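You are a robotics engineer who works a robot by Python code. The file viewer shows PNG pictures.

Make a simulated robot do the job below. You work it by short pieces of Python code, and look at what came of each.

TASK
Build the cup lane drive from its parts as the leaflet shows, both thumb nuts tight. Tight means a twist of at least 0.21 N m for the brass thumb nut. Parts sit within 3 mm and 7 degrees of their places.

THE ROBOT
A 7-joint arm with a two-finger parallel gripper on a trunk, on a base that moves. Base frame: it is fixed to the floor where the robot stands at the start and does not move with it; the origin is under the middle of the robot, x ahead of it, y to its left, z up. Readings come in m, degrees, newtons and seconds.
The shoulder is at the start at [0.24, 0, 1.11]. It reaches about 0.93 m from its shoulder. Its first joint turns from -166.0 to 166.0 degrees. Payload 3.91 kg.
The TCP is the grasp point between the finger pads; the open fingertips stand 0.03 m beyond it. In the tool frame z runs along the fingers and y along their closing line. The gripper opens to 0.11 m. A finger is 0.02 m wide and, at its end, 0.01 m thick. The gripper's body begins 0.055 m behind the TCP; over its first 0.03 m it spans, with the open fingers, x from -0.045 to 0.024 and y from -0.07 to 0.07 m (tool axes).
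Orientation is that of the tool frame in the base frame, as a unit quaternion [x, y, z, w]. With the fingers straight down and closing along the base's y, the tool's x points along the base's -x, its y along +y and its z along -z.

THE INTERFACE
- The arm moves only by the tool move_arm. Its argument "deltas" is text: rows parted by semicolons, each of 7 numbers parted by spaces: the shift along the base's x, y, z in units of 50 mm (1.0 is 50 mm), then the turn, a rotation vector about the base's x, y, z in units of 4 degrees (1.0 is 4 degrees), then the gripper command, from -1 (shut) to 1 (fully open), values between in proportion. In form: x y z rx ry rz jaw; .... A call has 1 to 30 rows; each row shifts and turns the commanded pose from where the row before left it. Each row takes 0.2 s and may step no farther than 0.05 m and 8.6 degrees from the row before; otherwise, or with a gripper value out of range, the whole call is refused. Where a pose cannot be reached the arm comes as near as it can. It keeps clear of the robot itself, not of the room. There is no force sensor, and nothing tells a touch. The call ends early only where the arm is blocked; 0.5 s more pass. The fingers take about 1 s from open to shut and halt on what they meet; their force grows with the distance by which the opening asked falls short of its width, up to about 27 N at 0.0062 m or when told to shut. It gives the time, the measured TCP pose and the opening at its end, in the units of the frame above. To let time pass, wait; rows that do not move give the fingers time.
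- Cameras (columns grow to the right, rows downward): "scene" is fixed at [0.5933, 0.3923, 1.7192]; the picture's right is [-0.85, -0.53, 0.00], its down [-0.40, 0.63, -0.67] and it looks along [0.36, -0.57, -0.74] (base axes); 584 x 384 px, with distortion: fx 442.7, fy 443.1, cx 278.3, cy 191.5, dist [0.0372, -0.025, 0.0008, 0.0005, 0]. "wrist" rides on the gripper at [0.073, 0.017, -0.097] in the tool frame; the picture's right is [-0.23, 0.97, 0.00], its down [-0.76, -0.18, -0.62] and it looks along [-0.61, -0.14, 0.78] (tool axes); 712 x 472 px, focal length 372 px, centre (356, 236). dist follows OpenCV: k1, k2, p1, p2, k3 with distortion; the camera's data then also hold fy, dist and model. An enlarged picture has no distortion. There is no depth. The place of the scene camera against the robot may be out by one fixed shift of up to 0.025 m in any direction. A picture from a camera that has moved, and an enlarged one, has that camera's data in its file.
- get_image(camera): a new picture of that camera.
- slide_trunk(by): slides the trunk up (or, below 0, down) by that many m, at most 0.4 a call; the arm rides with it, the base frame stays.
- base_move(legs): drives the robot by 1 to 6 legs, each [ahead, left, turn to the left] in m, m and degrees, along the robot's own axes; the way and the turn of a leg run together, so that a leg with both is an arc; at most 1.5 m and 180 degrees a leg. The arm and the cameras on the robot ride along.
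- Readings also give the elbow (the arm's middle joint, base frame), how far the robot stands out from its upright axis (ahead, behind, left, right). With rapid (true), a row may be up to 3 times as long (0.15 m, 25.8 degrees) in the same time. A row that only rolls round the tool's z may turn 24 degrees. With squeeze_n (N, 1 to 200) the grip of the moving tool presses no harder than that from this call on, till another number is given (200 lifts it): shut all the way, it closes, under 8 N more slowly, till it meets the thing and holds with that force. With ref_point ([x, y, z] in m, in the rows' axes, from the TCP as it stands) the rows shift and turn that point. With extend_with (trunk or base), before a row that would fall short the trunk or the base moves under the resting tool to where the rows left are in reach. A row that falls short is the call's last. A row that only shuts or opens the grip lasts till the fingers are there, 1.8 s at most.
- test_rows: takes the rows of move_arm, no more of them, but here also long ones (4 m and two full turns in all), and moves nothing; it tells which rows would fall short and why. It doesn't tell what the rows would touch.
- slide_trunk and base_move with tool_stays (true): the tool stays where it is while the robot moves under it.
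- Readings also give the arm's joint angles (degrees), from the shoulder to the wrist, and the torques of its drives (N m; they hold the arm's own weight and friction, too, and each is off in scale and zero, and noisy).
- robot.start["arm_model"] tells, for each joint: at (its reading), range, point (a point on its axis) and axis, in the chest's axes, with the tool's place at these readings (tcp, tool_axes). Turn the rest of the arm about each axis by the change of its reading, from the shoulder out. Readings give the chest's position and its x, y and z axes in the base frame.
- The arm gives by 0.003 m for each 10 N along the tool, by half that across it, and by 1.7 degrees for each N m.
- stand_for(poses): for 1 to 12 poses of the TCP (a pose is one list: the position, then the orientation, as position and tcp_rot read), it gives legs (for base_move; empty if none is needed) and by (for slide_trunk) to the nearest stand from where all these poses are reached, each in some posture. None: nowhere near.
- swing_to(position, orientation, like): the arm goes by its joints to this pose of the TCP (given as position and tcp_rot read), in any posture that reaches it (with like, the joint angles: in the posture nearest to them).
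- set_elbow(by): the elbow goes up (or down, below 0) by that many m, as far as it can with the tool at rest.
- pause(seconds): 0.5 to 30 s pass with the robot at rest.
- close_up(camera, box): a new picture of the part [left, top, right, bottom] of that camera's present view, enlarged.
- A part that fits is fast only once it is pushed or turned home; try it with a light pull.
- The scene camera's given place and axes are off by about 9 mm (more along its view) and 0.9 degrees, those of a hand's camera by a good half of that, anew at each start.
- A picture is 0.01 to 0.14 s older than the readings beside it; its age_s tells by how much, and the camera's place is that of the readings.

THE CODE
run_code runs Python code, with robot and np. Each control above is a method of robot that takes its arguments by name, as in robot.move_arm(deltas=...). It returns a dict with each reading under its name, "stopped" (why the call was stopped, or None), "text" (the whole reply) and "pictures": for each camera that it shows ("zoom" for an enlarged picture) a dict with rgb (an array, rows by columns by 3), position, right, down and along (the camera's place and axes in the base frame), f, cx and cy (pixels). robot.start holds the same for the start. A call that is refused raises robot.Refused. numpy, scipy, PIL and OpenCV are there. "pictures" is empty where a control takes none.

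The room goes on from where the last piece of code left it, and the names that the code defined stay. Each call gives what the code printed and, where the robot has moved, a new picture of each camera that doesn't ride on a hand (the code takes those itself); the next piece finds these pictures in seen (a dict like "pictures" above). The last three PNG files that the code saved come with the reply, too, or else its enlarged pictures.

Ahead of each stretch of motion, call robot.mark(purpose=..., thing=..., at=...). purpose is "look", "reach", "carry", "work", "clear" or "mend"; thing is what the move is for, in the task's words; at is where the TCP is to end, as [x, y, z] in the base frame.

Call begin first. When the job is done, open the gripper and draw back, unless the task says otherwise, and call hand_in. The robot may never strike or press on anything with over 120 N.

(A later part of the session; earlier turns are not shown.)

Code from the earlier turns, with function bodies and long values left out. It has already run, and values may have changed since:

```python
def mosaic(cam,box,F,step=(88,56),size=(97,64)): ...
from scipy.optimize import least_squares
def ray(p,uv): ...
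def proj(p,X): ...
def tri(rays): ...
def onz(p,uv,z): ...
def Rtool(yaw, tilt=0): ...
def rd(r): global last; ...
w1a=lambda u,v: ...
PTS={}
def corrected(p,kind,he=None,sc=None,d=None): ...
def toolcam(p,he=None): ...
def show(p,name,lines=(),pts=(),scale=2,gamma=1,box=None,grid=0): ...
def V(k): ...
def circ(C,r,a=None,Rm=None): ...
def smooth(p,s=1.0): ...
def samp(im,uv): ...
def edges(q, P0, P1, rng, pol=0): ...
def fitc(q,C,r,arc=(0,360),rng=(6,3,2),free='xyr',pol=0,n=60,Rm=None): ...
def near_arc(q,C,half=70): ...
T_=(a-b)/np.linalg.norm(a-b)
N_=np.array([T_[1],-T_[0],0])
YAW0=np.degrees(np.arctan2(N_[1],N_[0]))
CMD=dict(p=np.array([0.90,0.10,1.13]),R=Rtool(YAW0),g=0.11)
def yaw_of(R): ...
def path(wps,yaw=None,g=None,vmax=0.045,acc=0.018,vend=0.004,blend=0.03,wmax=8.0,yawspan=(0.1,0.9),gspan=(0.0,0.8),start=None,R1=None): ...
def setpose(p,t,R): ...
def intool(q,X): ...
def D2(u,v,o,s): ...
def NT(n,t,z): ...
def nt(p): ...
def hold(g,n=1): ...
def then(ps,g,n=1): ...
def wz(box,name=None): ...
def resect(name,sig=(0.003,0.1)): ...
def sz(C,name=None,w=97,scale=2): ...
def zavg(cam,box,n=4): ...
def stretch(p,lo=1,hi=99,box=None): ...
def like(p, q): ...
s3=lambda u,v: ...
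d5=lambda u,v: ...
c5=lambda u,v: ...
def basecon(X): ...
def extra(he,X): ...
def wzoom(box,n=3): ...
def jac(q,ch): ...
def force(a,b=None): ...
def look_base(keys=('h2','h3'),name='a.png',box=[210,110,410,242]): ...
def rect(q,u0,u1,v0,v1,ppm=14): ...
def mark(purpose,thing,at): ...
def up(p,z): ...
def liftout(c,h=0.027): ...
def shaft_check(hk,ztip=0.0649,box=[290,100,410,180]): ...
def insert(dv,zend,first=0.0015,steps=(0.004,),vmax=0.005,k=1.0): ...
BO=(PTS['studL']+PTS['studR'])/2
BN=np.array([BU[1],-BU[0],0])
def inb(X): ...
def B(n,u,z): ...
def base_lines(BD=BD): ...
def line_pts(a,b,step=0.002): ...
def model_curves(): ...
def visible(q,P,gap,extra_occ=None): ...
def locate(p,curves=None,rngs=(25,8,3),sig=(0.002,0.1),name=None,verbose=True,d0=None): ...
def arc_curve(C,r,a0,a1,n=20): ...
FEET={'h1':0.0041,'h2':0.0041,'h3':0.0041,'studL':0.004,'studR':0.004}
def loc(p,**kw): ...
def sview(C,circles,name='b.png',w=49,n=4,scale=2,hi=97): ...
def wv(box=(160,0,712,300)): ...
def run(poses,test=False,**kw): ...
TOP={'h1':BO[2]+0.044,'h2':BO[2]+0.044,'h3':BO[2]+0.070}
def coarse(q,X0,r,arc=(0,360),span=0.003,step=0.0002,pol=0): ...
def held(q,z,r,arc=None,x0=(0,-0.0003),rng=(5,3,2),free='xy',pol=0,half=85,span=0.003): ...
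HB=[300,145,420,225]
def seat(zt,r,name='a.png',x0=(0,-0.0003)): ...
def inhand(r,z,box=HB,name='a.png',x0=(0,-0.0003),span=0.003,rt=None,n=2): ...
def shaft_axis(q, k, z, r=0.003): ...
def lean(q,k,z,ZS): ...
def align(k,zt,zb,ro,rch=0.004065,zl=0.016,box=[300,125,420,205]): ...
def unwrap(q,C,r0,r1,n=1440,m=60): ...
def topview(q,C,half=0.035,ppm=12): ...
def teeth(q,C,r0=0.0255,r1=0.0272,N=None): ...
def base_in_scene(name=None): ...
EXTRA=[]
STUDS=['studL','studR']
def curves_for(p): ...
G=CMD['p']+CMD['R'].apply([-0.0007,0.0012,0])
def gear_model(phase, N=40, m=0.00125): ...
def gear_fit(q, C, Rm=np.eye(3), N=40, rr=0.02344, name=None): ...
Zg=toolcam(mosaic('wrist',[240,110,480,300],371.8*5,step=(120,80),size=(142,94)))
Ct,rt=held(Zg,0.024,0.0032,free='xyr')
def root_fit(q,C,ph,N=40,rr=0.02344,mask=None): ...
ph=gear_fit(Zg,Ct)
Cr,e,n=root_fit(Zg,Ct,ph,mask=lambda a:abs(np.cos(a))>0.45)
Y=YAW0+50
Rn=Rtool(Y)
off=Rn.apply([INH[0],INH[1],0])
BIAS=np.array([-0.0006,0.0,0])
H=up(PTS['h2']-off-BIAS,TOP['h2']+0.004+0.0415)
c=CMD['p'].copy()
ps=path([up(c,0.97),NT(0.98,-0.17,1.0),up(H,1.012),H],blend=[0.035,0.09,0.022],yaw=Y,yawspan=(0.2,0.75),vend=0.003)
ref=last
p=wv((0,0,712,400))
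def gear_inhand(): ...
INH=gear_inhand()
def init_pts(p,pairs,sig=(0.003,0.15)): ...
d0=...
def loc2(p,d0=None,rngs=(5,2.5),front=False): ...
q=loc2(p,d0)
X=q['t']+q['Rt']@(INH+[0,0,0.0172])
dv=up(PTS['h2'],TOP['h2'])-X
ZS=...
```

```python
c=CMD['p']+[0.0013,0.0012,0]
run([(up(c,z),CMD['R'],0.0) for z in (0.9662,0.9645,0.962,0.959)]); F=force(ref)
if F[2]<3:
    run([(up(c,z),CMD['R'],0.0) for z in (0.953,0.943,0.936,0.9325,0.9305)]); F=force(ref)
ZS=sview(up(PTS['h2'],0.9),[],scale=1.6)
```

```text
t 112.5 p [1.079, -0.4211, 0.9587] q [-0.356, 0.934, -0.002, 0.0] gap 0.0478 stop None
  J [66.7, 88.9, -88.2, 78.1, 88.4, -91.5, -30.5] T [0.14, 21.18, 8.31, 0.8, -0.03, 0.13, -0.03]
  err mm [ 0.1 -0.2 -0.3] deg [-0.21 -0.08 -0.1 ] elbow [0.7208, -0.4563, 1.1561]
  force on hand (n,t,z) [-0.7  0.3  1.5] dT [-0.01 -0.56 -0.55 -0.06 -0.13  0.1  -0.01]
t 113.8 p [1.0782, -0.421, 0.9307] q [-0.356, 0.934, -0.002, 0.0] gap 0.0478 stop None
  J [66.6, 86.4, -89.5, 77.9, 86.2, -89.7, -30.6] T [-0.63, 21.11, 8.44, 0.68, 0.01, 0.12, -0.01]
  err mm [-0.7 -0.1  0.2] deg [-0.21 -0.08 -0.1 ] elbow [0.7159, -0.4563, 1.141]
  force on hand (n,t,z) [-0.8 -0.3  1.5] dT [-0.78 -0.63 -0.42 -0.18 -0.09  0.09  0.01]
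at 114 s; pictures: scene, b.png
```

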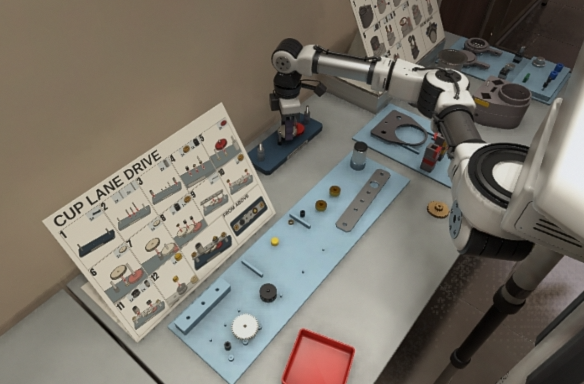

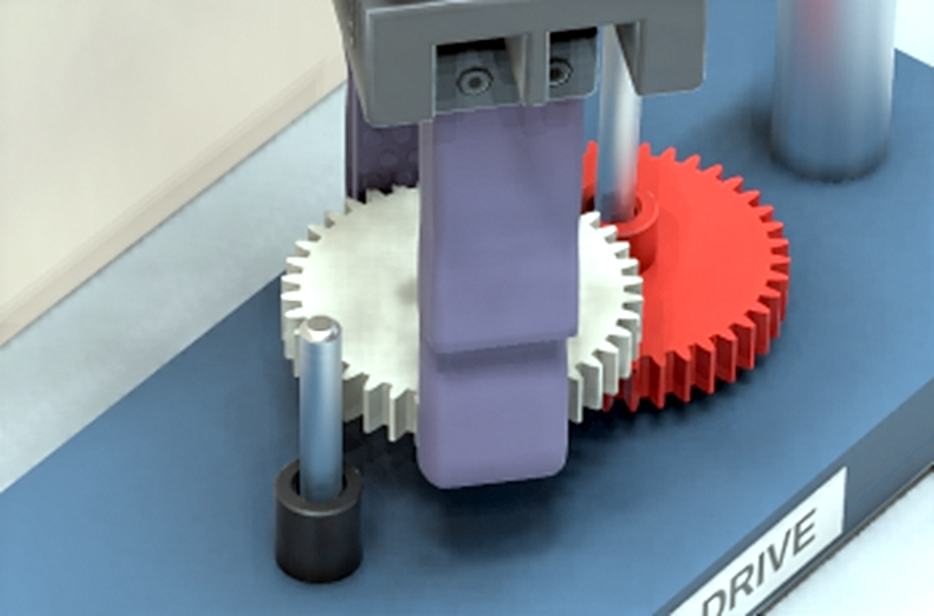

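```python
run([(up(c,z),CMD['R'],0.0) for z in (0.9275,0.925,0.9236)]); F=force(ref)
INH2=gear_inhand()
def gear_scene(k,z,name='b.png',rr=0.02344,mask=None,w=49):
    ZS=sview(up(PTS[k],z),[],name=None,w=w); C=up(PTS[k],z); ph=gear_fit(ZS,C)
    x=C.copy(); cs=[ph+2*np.pi*(j+0.5)/40+np.linspace(-0.012,0.012,3) for j in range(40)]
    show(stretch(ZS,0.5,99),name,[proj(ZS,circ(C,rr)),proj(ZS,circ(C,0.02625))],scale=2.2)
gear_scene('h2',BO[2]+0.0222)
```

```text
t 114.8 p [1.0783, -0.4215, 0.924] q [-0.356, 0.934, -0.002, 0.0] gap 0.0478 stop None
  J [66.6, 85.8, -89.7, 77.8, 85.7, -89.3, -30.6] T [-0.32, 20.38, 7.56, 1.14, 0.02, 0.09, -0.06]
  err mm [-0.6 -0.6  0.4] deg [-0.21 -0.08 -0.1 ] elbow [0.7177, -0.4577, 1.1371]
  force on hand (n,t,z) [-0.4 -0.3  3.2] dT [-0.47 -1.36 -1.3   0.28 -0.08  0.06 -0.04]
held z 0.0243 in tool [-0.17 -0.4  24.3 ] r 3.23 e 0.2 78
phase -2.98 root fit [-0.18 -0.38 24.26] 0.14 112
at 115 s; pictures: scene, b.png
```

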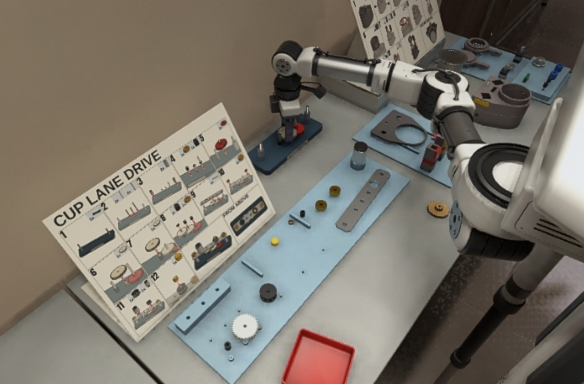

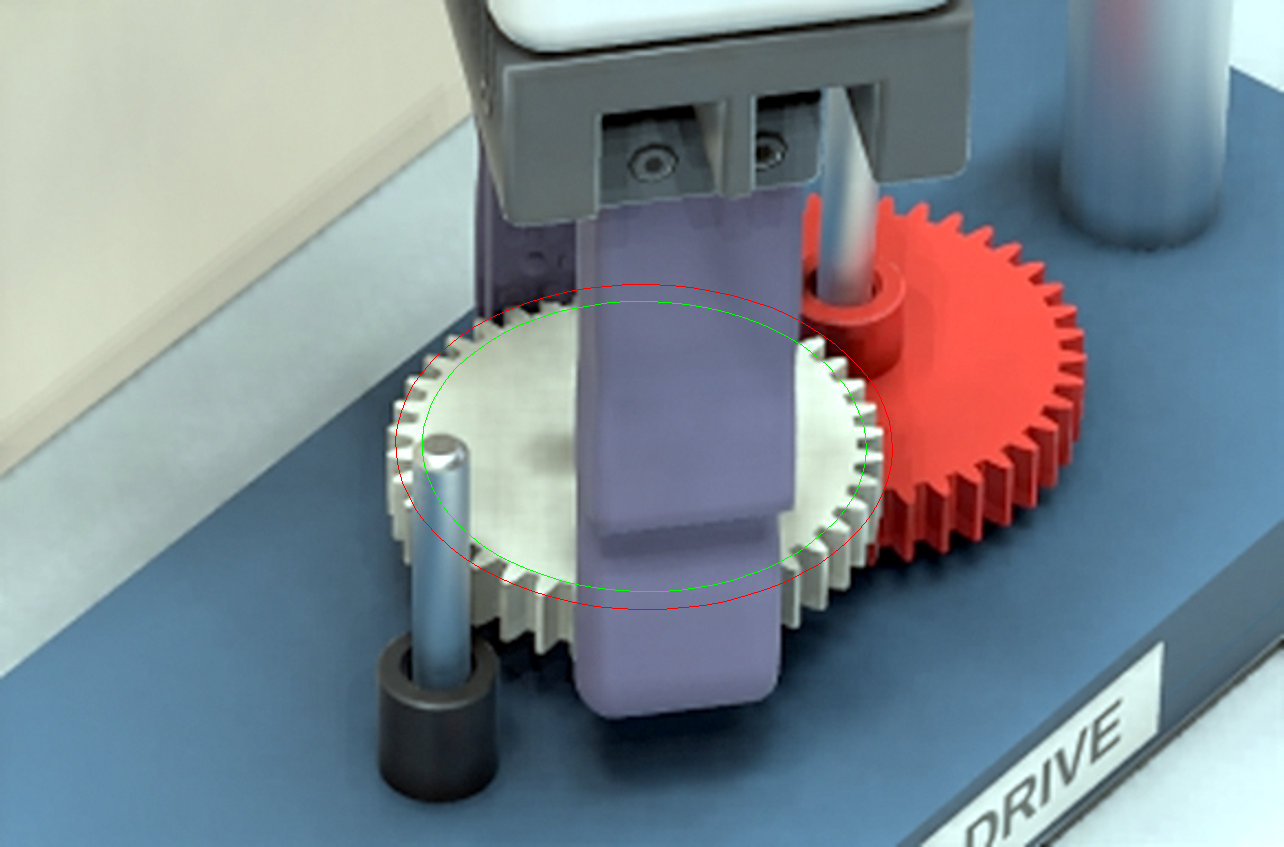

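```python
c=CMD['p'].copy()
mark('clear','white gear',up(c,0.99))
run(hold(0.060))
Y=YAW0+90
G=up(PTS['whiteA']+np.array([0.0012,0.0004,0]),0.9066)
mark('reach','white gear',G)
ps=path([up(c,1.005),NT(0.94,-0.12,0.99),up(G,0.955),G],blend=[0.022,0.1,0.03],g=0.062,yaw=Y,yawspan=(0.25,0.8),vend=0.003); run(ps)
p=wv((160,0,712,300)); q=corrected(p,'wrist')
zt=intool(q,PTS['whiteA'])[2]; Ct,rt=held(q,zt,0.00325,free='xyr')
show(q,'a.png',[proj(q,circ(Ct,rt)),proj(q,circ(Ct,0.02625))],scale=0.7)
ZS=sz(up(PTS['h2'],0.9),'b.png',w=70,scale=1.5)
```

```text
t 115.6 p [1.0783, -0.4215, 0.924] q [-0.356, 0.934, -0.002, 0.0] gap 0.0599 stop None
  J [66.6, 85.8, -89.7, 77.9, 85.7, -89.3, -30.6] T [-0.02, 20.6, 8.4, 1.1, 0.04, 0.06, -0.05]
  err mm [-0.6 -0.6  0.4] deg [-0.21 -0.08 -0.1 ] elbow [0.7177, -0.4577, 1.1371]
t 119.8 p [0.8607, 0.1003, 0.9065] q [-0.655, 0.756, -0.002, 0.001] gap 0.062 stop None
  J [25.0, 85.6, -96.1, 124.1, 82.8, -87.6, 17.5] T [0.41, 14.97, 7.99, 1.64, -0.02, 0.08, -0.03]
  err mm [-0.1  0.2 -0.1] deg [-0.1  -0.24 -0.01] elbow [0.8825, -0.2566, 1.1293]
held z 0.023757427487517756 in tool [-2.36  1.27 23.75] r 3.3 e 0.2 113
at 120 s; pictures: scene, a.png, b.png
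```

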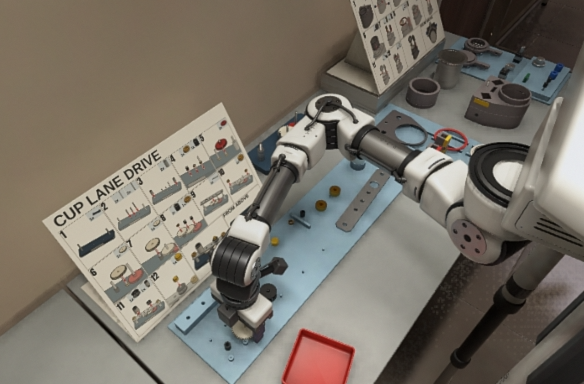

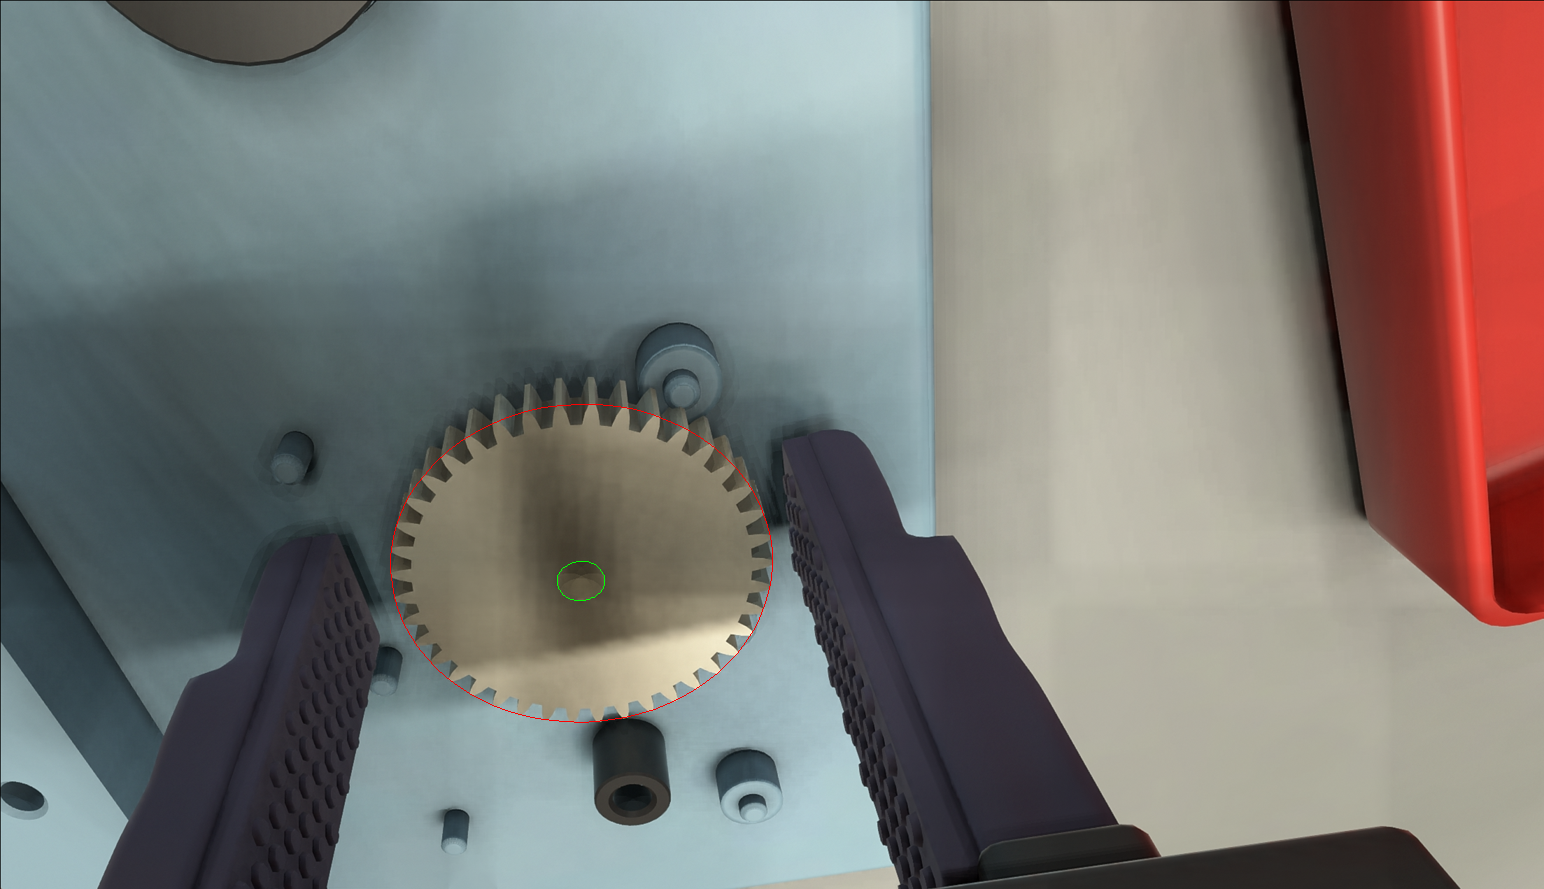

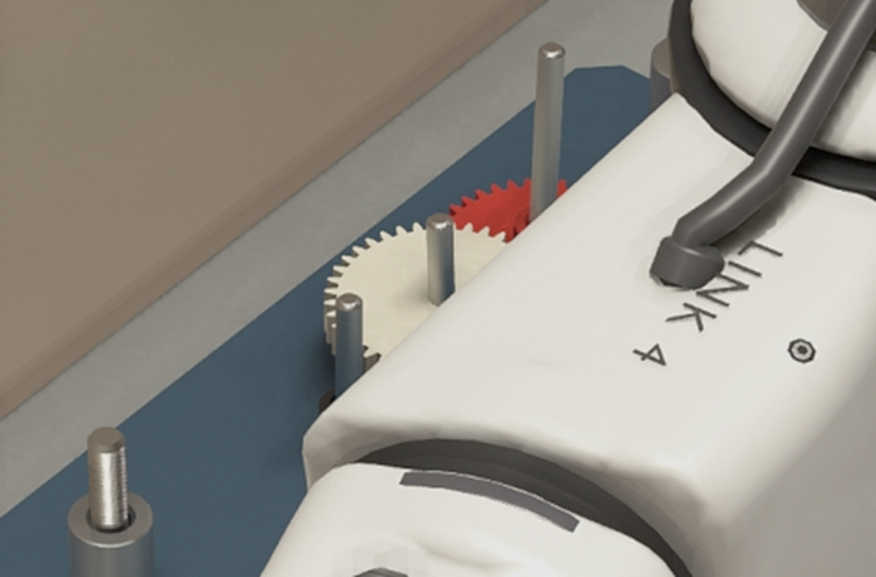

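```python
G=CMD['p']+CMD['R'].apply([-0.0018,0.0014,0])
run(then([(G,CMD['R'],0.058)],0.0))
INH=gear_inhand()
def ecc(yaw):
    a=np.radians(yaw-YAW0); ox,oy,bn,bt=ECC
    return ((bn-ox*np.cos(a)-oy*np.sin(a))*N_+(bt-ox*np.sin(a)+oy*np.cos(a))*T_)*0.001
ECC=(1.7,0.9,0.7,-1.0)
off=CMD['R'].apply([INH[0],INH[1],0])
H=up(PTS['h1']-off-ecc(Y),TOP['h1']+0.004+INH[2]+0.0172)
mark('carry','white gear',up(H,0.933))
c=CMD['p'].copy()
ps=path([up(c,0.965),NT(0.95,-0.13,0.995),up(H,1.0),H],blend=[0.035,0.1,0.022],vend=0.003); run(ps); ref=last
p=wv((0,0,712,400))
def loc3(p,rngs=(14,5,2.5),d0=None):
    cs=curves_for(corrected(p,'wrist')); cs=model_curves()+cs[10:]
    if d0 is None: d0=np.r_[0.6*ecc(yaw_of(p['cmd'][1])),0,0,0]
    q=locate(p,cs,rngs=rngs,d0=d0); ECCLOG.append((yaw_of(p['cmd'][1])-YAW0,p['cmd'][0].copy(),q['t']-p['cmd'][0])); return q
ECCLOG=[]
q=loc3(p); INH=gear_inhand()
X=q['t']+q['Rt']@(INH+[0,0,0.0172]); dv=up(PTS['h1'],TOP['h1'])-X; print('to upright axis',dv*1000)
show(q,'a.png',[proj(q,P) for P,_ in model_curves() if ((P-q['position'])@q['along']>0.02).all()]+[proj(q,circ(up(PTS[k],TOP[k]),0.002)) for k in TOP],scale=0.6)
ZS=sview(up(PTS['h1'],TOP['h1']),[(up(PTS['h1'],TOP['h1']-0.022),0.003),(X+[0,0,0.0172],0.02625),(X+[0,0,0.0172],0.02344)],scale=2)
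print(shaft_axis(ZS,'h1',TOP['h1']-0.022))
```

```text
t 121.0 p [0.8589, 0.1017, 0.9067] q [-0.655, 0.756, -0.002, 0.001] gap 0.0477 stop None
  J [24.6, 85.6, -96.0, 124.1, 82.8, -87.7, 17.9] T [0.0, 14.75, 7.79, 1.29, 0.07, 0.06, -0.07]
  err mm [-0.7 -0.4  0.1] deg [-0.1  -0.24 -0.01] elbow [0.8858, -0.2578, 1.1303]
held z 0.0243 in tool [-0.38 -0.42 24.3 ] r 3.29 e 0.21 105
phase -2.79 root fit [-0.15 -0.37 23.94] 0.2 112
t 124.8 p [1.0802, -0.3853, 0.968] q [-0.656, 0.755, -0.003, 0.001] gap 0.0477 stop None
  J [65.4, 85.6, -84.5, 82.1, 84.7, -94.6, -65.7] T [0.29, 20.5, 8.36, 1.47, 0.02, 0.09, 0.0]
  err mm [-2.   1.   1.1] deg [-0.18 -0.31  0.15] elbow [0.7224, -0.4521, 1.1454]
locate: true-cmd mm [-1.49  0.23  0.77] rot [-0.18 -0.19  0.02] n 79 inl 79 med 0.18
held z 0.0243 in tool [-0.42 -0.42 24.3 ] r 3.22 e 0.14 120
phase -2.76 root fit [-0.12 -0.35 23.82] 0.21 112
to upright axis [ 0.7858 -2.7226 -4.8828]
(array([0.8494, 0.5278, 0.    ]), np.float64(4.002354462110169e-05), [np.float64(0.058489218806850526), np.float64(0.021557870435352844)])
at 125 s; pictures: scene, a.png, b.png
```

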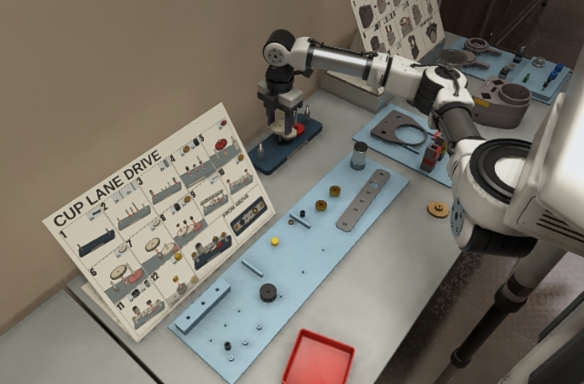

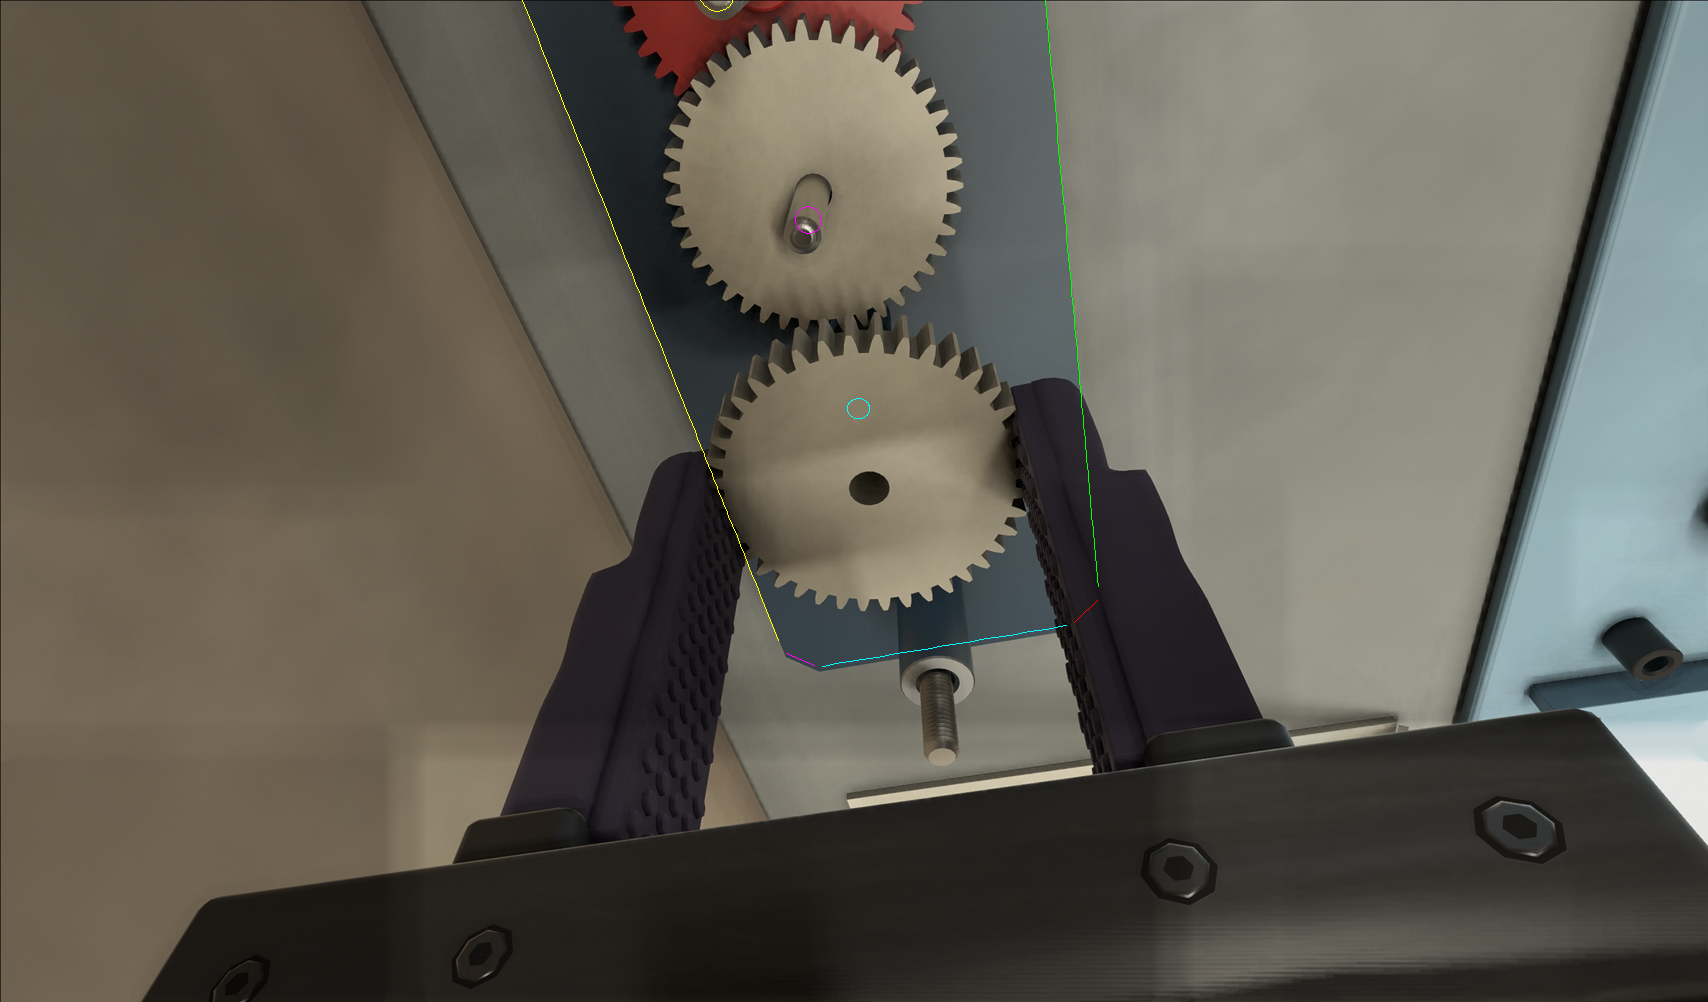

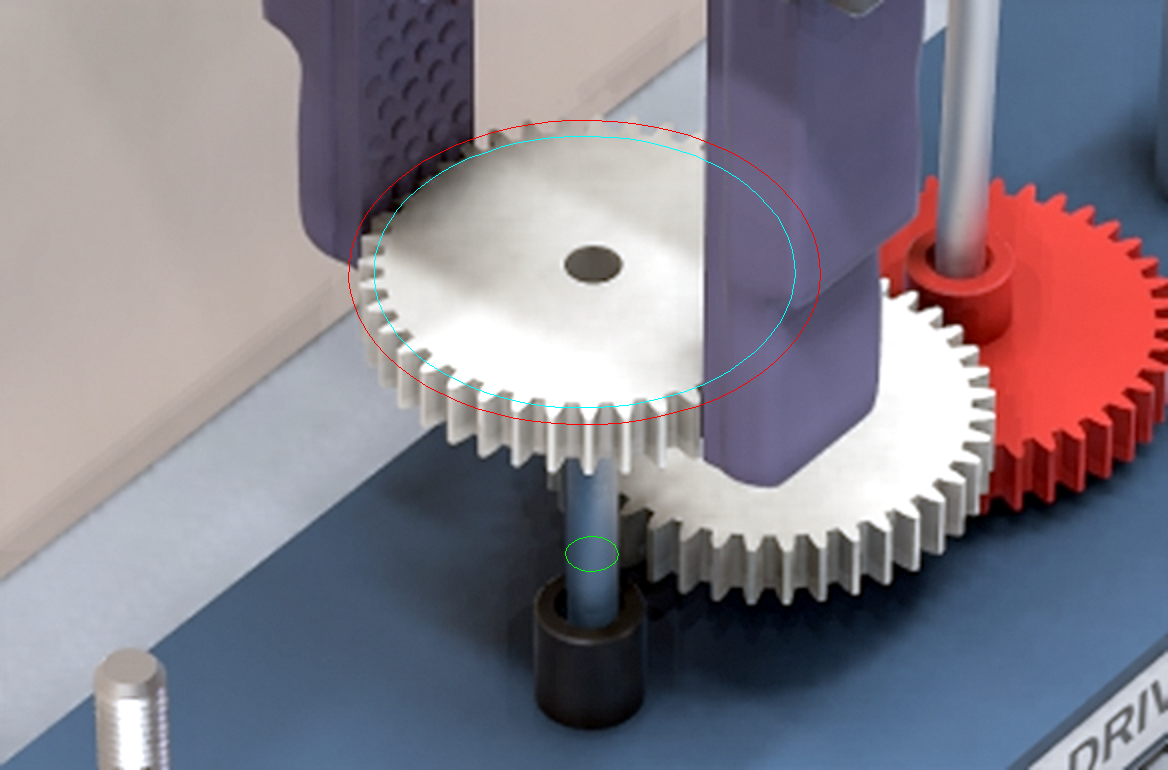

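```python
HELD=dict(r=0.028,z=(0.022,0.043))
def visible(q,P,gap,extra_occ=None):
    Rt,t=q['Rt'],q['t']; o=Rt.T@(q['position']-t); x=(P-t)@Rt
    S=o+(x-o)[:,None]*np.linspace(0,1,220)[None,:,None]
    f=(np.abs(S[...,0])<0.012)&(np.abs(S[...,1])<gap/2+0.018)&(np.abs(S[...,1])>gap/2-0.002)&(S[...,2]<0.033)&(S[...,2]>-0.06)
    b=(np.abs(S[...,0])<0.027)&(np.abs(S[...,1])<0.07)&(S[...,2]<-0.05)&(S[...,2]>-0.1)
    h=(np.hypot(S[...,0],S[...,1])<HELD['r'])&(S[...,2]>HELD['z'][0])&(S[...,2]<HELD['z'][1])
    return ~(f|b|h).any(1)&((P-q['position'])@q['along']>0.02)
ECCLOG.pop(); q=loc3(p)
X=q['t']+q['Rt']@(INH+[0,0,0.0172]); dv=up(PTS['h1'],TOP['h1'])-X; print('to upright axis',dv*1000)
Cs,rs,e,n=fitc(ZS,X+[0,0,0.0172],0.00325,rng=(6,3,2)); print('scene bore - predicted',(Cs-X-[0,0,0.0172])*1000,rs,e)
Xt,e=tri([ray(ZS,proj(ZS,Cs)),ray(q,proj(q,X+[0,0,0.0172]))]); print('tri',(up(PTS['h1'],TOP['h1'])-Xt)*1000,e)
show(q,'a.png',[proj(q,P) for P,_ in model_curves() if ((P-q['position'])@q['along']>0.02).all()]+[proj(q,circ(up(PTS[k],TOP[k]),0.002)) for k in TOP]+[proj(q,circ(PTS['studL'],0.003))],scale=1,box=[900,0,2000,1400])
```

```text
locate: true-cmd mm [-1.74 -1.65  0.76] rot [-0.2  -0.19  0.01] n 119 inl 119 med 0.17
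to upright axis [ 1.0391 -0.8353 -4.8771]
scene bore - predicted [ 0.0188  0.5173 -0.    ] 0.0030909368496893175 0.12155161846931634
tri [  0.9036  -1.0528 -21.7757] [np.float64(6.624727638589604e-05), np.float64(6.624727638588001e-05)]
at 125 s; pictures: a.png
```

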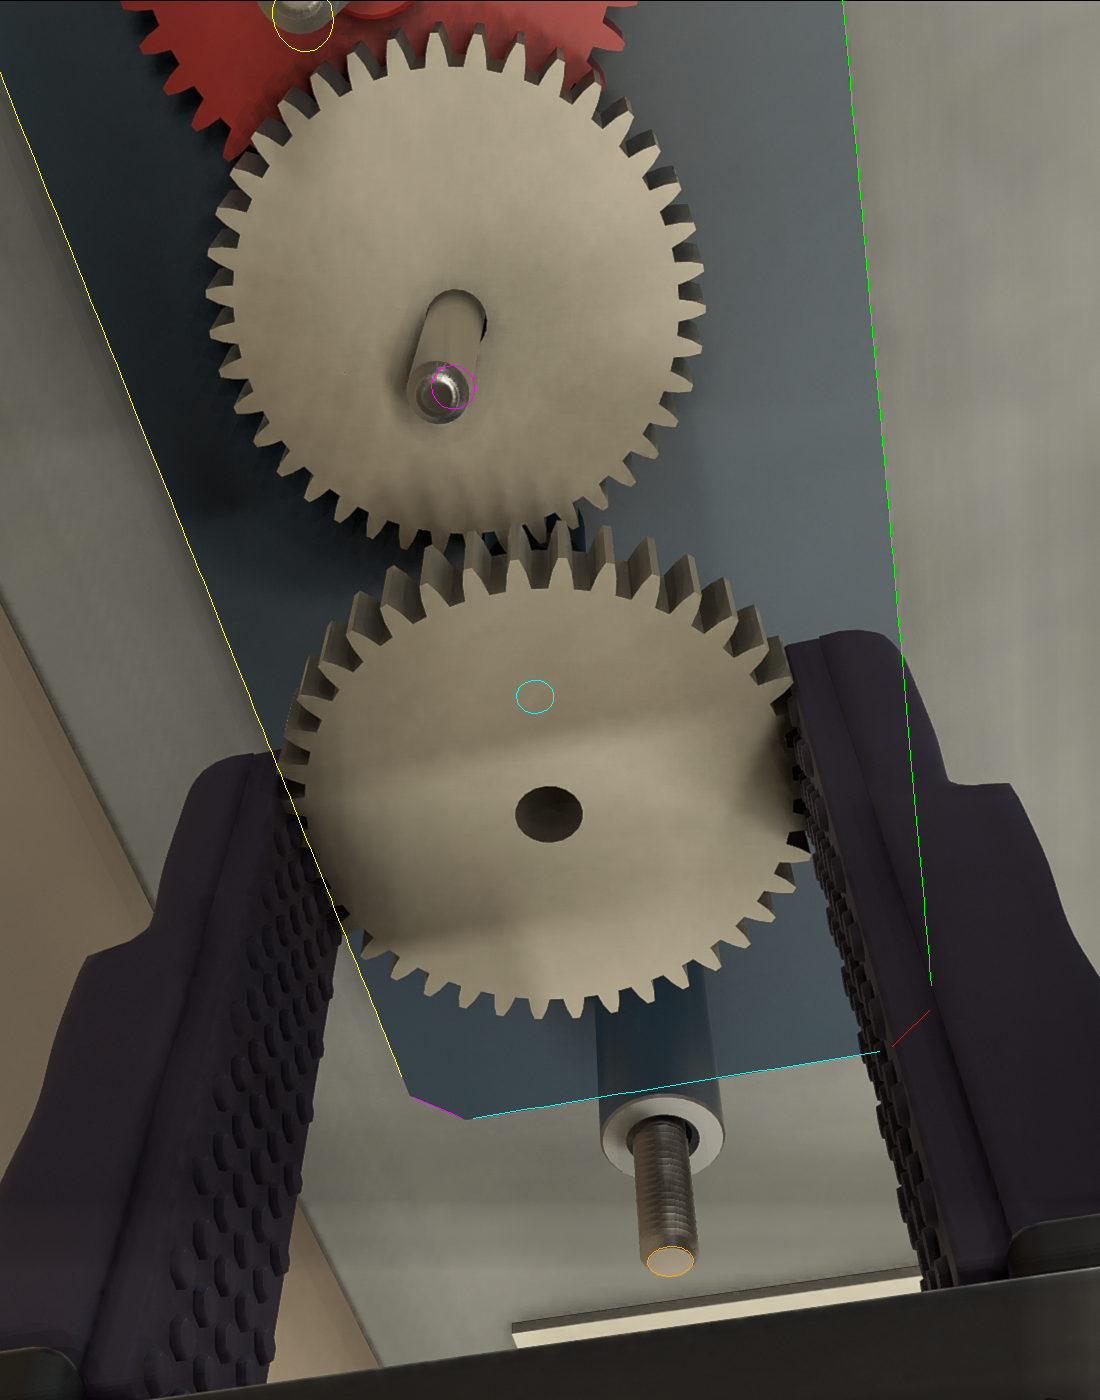

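```python
Zold=sview(up(PTS['h2'],BO[2]+0.0222),[],name=None,n=1)
ln=onz(Zold,D2(440,447,(0,0),2.2),TOP['h1'])-up(PTS['h1'],TOP['h1']); print('lean of left shaft',ln*1000)
ln=np.clip(ln,-0.0006,0.0006)
c=CMD['p']+0.85*np.array([0.00095,-0.00095,0])+0.6*ln
zend=BO[2]+0.0138+INH[2]+0.0172
print(zend)
run([(up(c,z),CMD['R'],0.0) for z in (0.9657,0.9635,0.961,0.958)]); F=force(ref)
if F[2]<3.5:
    run([(up(c,z),CMD['R'],0.0) for z in (0.952,0.944,0.938,0.934,zend-0.0012)]); F=force(ref)
gear_scene('h1',BO[2]+0.031)
```

```text
lean of left shaft [ 0.0571 -0.0183  0.    ]
0.93256996550563
t 126.5 p [1.0818, -0.3875, 0.9597] q [-0.655, 0.756, -0.002, 0.001] gap 0.0477 stop None
  J [65.1, 84.9, -84.9, 81.5, 84.0, -94.1, -66.0] T [0.06, 20.58, 8.66, 1.25, -0.07, 0.15, -0.02]
  err mm [-1.2 -0.4  1.7] deg [-0.1  -0.24 -0.01] elbow [0.7257, -0.45, 1.1401]
  force on hand (n,t,z) [-0.6  0.1 -0.2] dT [-0.23  0.08  0.3  -0.22 -0.09  0.06 -0.02]
t 127.7 p [1.0813, -0.3863, 0.9325] q [-0.655, 0.756, -0.003, 0.002] gap 0.0477 stop None
  J [65.2, 82.6, -86.2, 81.2, 81.9, -92.4, -66.3] T [0.15, 17.69, 6.25, 1.35, -0.06, 0.14, -0.08]
  err mm [-1.7  0.8  1.1] deg [-0.11 -0.4  -0.01] elbow [0.7246, -0.4489, 1.1274]
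  force on hand (n,t,z) [-0.4 -0.1  6. ] dT [-0.14 -2.81 -2.11 -0.12 -0.08  0.05 -0.08]
at 128 s; pictures: scene, b.png
```

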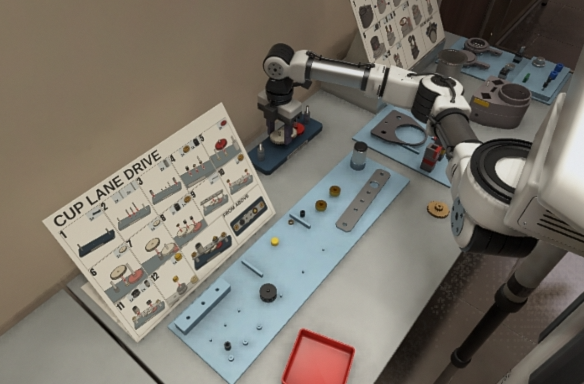

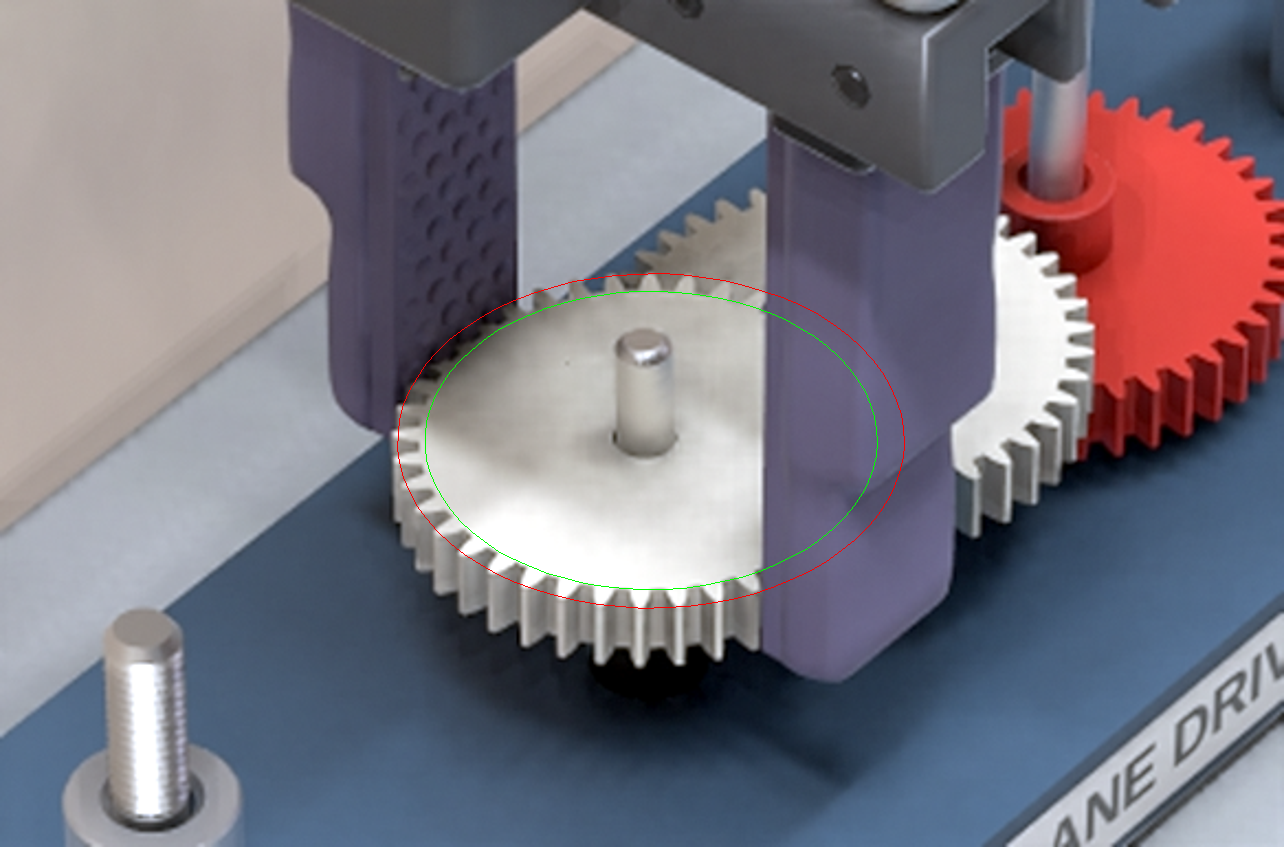

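```python
q1=V('W1')
for uv in ((1227,741),(1248,739),(1170,520),(1192,518)): print('rail',nt(onz(q1,w1a(*uv),0.8738)))
print(nt(PTS['washer2']),nt(PTS['black3']))
ECC=(0.6,1.25,-0.1,-1.5)
c=CMD['p'].copy()
mark('clear','white gear',up(c,0.98))
run(hold(0.060))
G=up(PTS['washer2']+0.001*T_-ecc(Y),0.8968)
mark('reach','brass washer',G)
ps=path([up(c,0.985),NT(0.96,-0.15,0.975),up(G,0.95),up(G,0.910)],blend=[0.022,0.07,0.025],g=0.022,gspan=(0.2,0.75),vend=0.003); run(ps)
p=wv((160,0,712,300)); q=corrected(p,'wrist')
zt=intool(q,PTS['washer2'])[2]; Ct,rt=held(q,zt,0.00405,free='xyr',span=0.004)
show(q,'a.png',[proj(q,circ(Ct,rt)),proj(q,circ(PTS['black3'],0.0062))]+[proj(q,q['t']+np.array([[0.01,s*0.011,zt+0.003],[0.01,s*0.022,zt+0.003],[-0.01,s*0.022,zt+0.003],[-0.01,s*0.011,zt+0.003],[0.01,s*0.011,zt+0.003]])@q['Rt'].T) for s in(-1,1)],scale=1.2,box=[300,300,1400,1100])
```

```text
rail [ 0.9514 -0.0632  0.8738]
rail [ 0.9513 -0.0577  0.8738]
rail [ 0.8951 -0.0618  0.8738]
rail [ 0.8951 -0.0566  0.8738]
[ 0.9354 -0.0443  0.8702] [ 0.9279 -0.0795  0.8792]
t 128.5 p [1.0812, -0.387, 0.9323] q [-0.655, 0.756, -0.003, 0.002] gap 0.0601 stop None
  J [65.2, 82.5, -86.2, 81.4, 81.8, -92.4, -66.2] T [0.04, 20.43, 8.4, 1.73, -0.02, 0.1, -0.03]
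  err mm [-1.8  0.1  0.9] deg [-0.11 -0.4  -0.01] elbow [0.7271, -0.4482, 1.1265]
t 132.1 p [0.9211, -0.1732, 0.9107] q [-0.655, 0.755, -0.003, -0.002] gap 0.0223 stop None
  J [69.5, 78.0, -92.3, 127.6, 78.8, -95.7, -24.2] T [-0.29, 14.38, 7.77, 1.64, 0.09, 0.05, -0.09]
  err mm [-0.3  0.8  0.7] deg [-0.41 -0.05  0.06] elbow [0.6991, -0.4557, 1.0862]
held z 0.04014840272535373 in tool [ 0.55  1.79 40.15] r 3.91 e 0.28 87
at 132 s; pictures: scene, a.png
```

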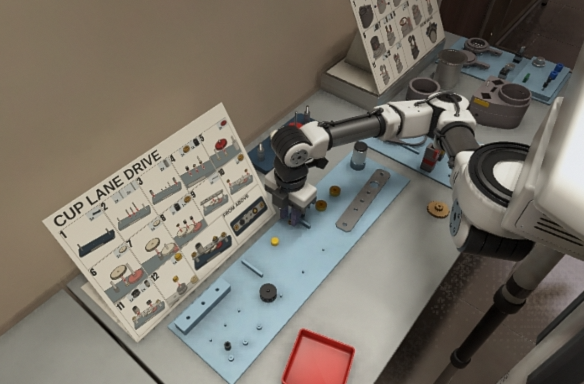

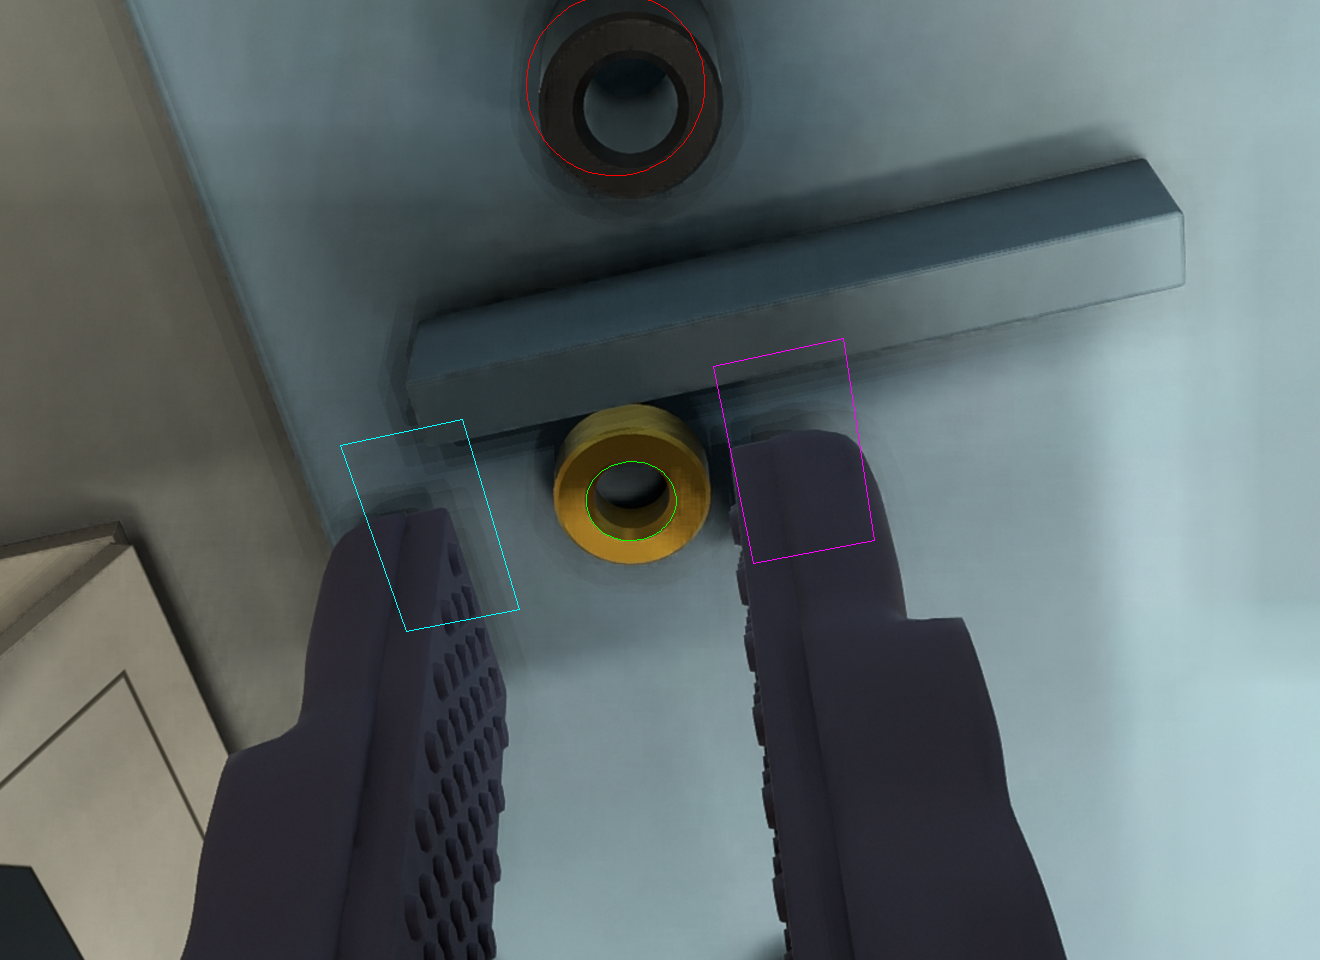

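```python
G=up(CMD['p']+CMD['R'].apply([0,0.0018,0]),0.8962)
ps=then(path([G],g=0.020,vend=0.003,acc=0.008),0.0); run(ps)
C,C2,Z=inhand(0.00405,0.027); INH=(C+C2)/2
assert 0.011<last['finger_gap']<0.014
off=CMD['R'].apply([INH[0],INH[1],0])
H=up(PTS['h1']-off-ecc(Y),TOP['h1']+0.004+0.0318)
mark('carry','brass washer',up(H,0.941))
c=CMD['p'].copy()
ps=path([up(c,0.955),NT(0.97,-0.14,0.975),up(H,0.985),H],blend=[0.03,0.07,0.02],vend=0.003); run(ps); ref=last
HELD.update(r=0.009,z=(0.02,0.036))
def top_of(ZS,k,z=None):
    z=TOP[k] if z is None else z
    X0=coarse(ZS,up(PTS[k],z-0.001),0.003,span=0.002); C,r_,e,n=fitc(ZS,X0,0.003,rng=(3,2),free='xy'); return C
def align2(k,zt,zb,ro,rch,zl=0.008):
    p=wv((0,0,712,400)); q=loc3(p)
    C,C2,Zt=inhand(rch,zt,name=None); Cm=(C+C2)/2
    X=q['t']+q['Rt']@(Cm+[0,0,zb-zt]); Z=like(zavg('wrist',[300,135,420,215],2),q)
    ZS=sview(up(PTS[k],TOP[k]),[(up(PTS[k],TOP[k]-zl),0.003),(X,ro),(X+[0,0,zb-zt],ro)],scale=1.6,w=40)
    print('scene silhouette',shaft_axis(ZS,k,TOP[k]-zl)); print('wrist silhouette',shaft_axis(Z,k,TOP[k]-zl-0.004))
    dv=up(PTS[k],TOP[k])-X; print('to upright axis',(dv*1000).round(2))
    show(stretch(Z,0.5,98),'a.png',[proj(Z,circ(X-[0,0,zt-zb],rch)),proj(Z,circ(X+[0,0,0.0004],ro)),proj(Z,circ(up(PTS[k],TOP[k]-zl),0.003)),proj(Z,circ(up(PTS[k],TOP[k]),0.002))],scale=1.4)
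    return dv,q,Z,ZS
dv,q,Z,ZS=align2('h1',0.027,0.0318,0.00675,0.00405)
```

```text
t 133.5 p [0.9192, -0.1753, 0.8971] q [-0.655, 0.755, 0.0, -0.001] gap 0.0123 stop None
  J [70.0, 77.0, -93.9, 127.4, 77.3, -94.9, -24.7] T [-0.48, 13.41, 6.61, 1.82, 0.04, 0.06, 0.0]
  err mm [-0.4 -1.5  0.9] deg [-0.08  0.09  0.06] elbow [0.6937, -0.458, 1.0776]
held z 0.027 in tool [ 1.05 -0.38 27.  ] r 4.08 e 0.22 119
  by size [ 1.55 -0.28 26.2 ]
t 136.3 p [1.0831, -0.3854, 0.9583] q [-0.656, 0.755, 0.0, -0.001] gap 0.0123 stop None
  J [64.7, 88.4, -85.7, 81.1, 87.6, -94.0, -65.8] T [-0.15, 20.36, 8.04, 1.1, -0.08, 0.14, -0.03]
  err mm [-0.4  0.2  0.8] deg [-0.08  0.09  0.15] elbow [0.7266, -0.4491, 1.1381]
locate: true-cmd mm [-0.28 -1.7   0.95] rot [-0.16  0.05  0.07] n 128 inl 128 med 0.2
held z 0.027 in tool [ 1.07 -0.36 27.  ] r 4.05 e 0.16 106
  by size [ 1.16 -0.34 26.86]
scene silhouette (array([0.8494, 0.5278, 0.    ]), np.float64(0.00026574882551542886), [np.float64(0.47314240797360296), np.float64(0.0583552430572547)])
wrist silhouette (array([-0.9444,  0.3288,  0.    ]), np.float64(-0.0004520094585094296), [np.float64(-0.46621209645015427), np.float64(-0.4378068205687049)])
to upright axis [-1.38 -0.28 -5.02]
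at 136 s; pictures: scene, b.png, a.png
```

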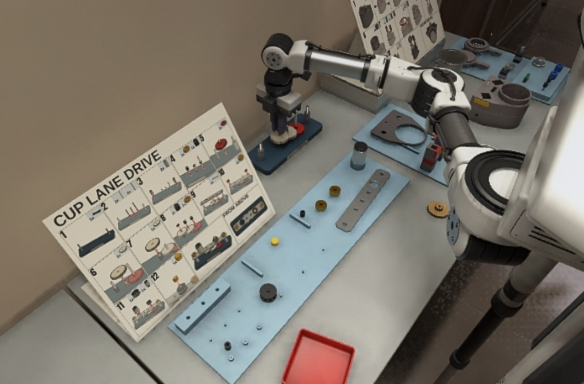

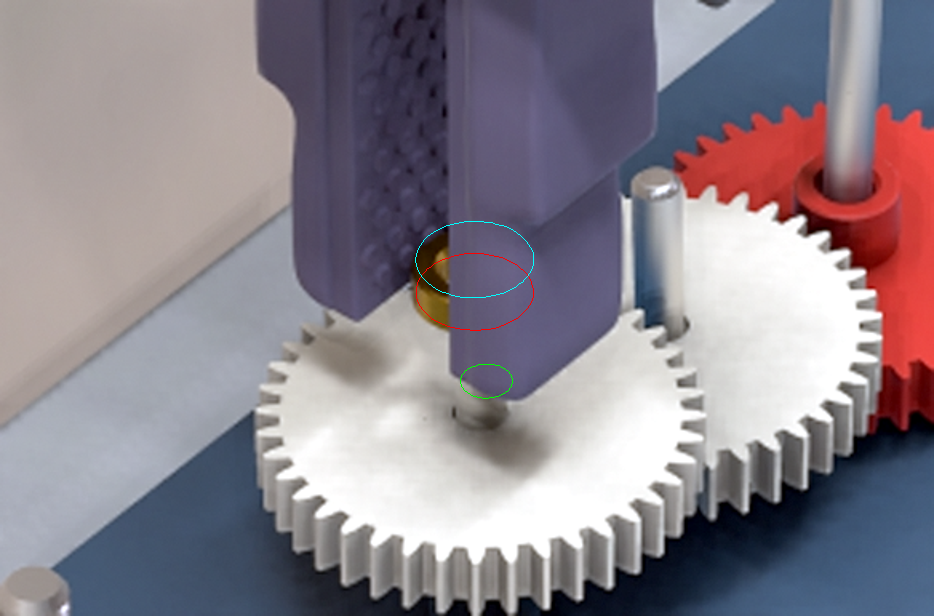

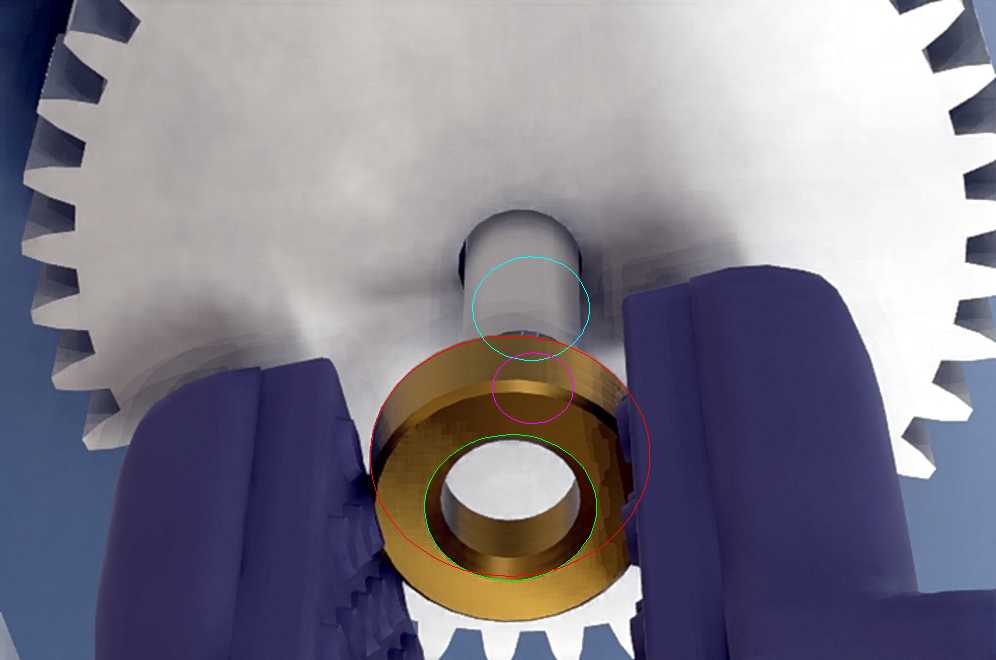

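```python
ps=insert(dv+[0.00055,0,0],0.9394,vmax=0.007,k=0.8); run(ps); force(ref)
def seat2(zt,r):
    p=wv((0,0,712,400)); q=loc3(p); Z=like(zavg('wrist',HB,2),q)
    Ct,rt=held(Z,zt,r,free='xyr'); print('top in base frame',(inb(Ct)*1000).round(2))
    show(stretch(Z,0.5,97),'a.png',[proj(Z,circ(Ct,rt))],scale=1.2); return q
q=seat2(0.0269,0.00405)
```

```text
t 137.9 p [1.0842, -0.3863, 0.9411] q [-0.655, 0.755, 0.0, -0.001] gap 0.0123 stop None
  J [65.0, 86.8, -86.6, 81.3, 86.2, -93.0, -65.9] T [0.0, 19.83, 8.07, 1.12, 0.01, 0.04, -0.03]
  err mm [ 1.4 -0.5  1.7] deg [-0.08  0.09  0.06] elbow [0.7251, -0.4492, 1.1313]
  force on hand (n,t,z) [ 0.6 -0.1  0.4] dT [ 0.15 -0.53  0.03  0.02  0.09 -0.1   0.  ]
locate: true-cmd mm [-0.37 -2.06  1.68] rot [-0.18 -0.02  0.06] n 129 inl 129 med 0.16
held z 0.0269 in tool [ 1.15 -0.34 26.9 ] r 4.04 e 0.17 98
top in base frame [ 0.69 21.33 36.44]
at 138 s; pictures: scene, a.png
```

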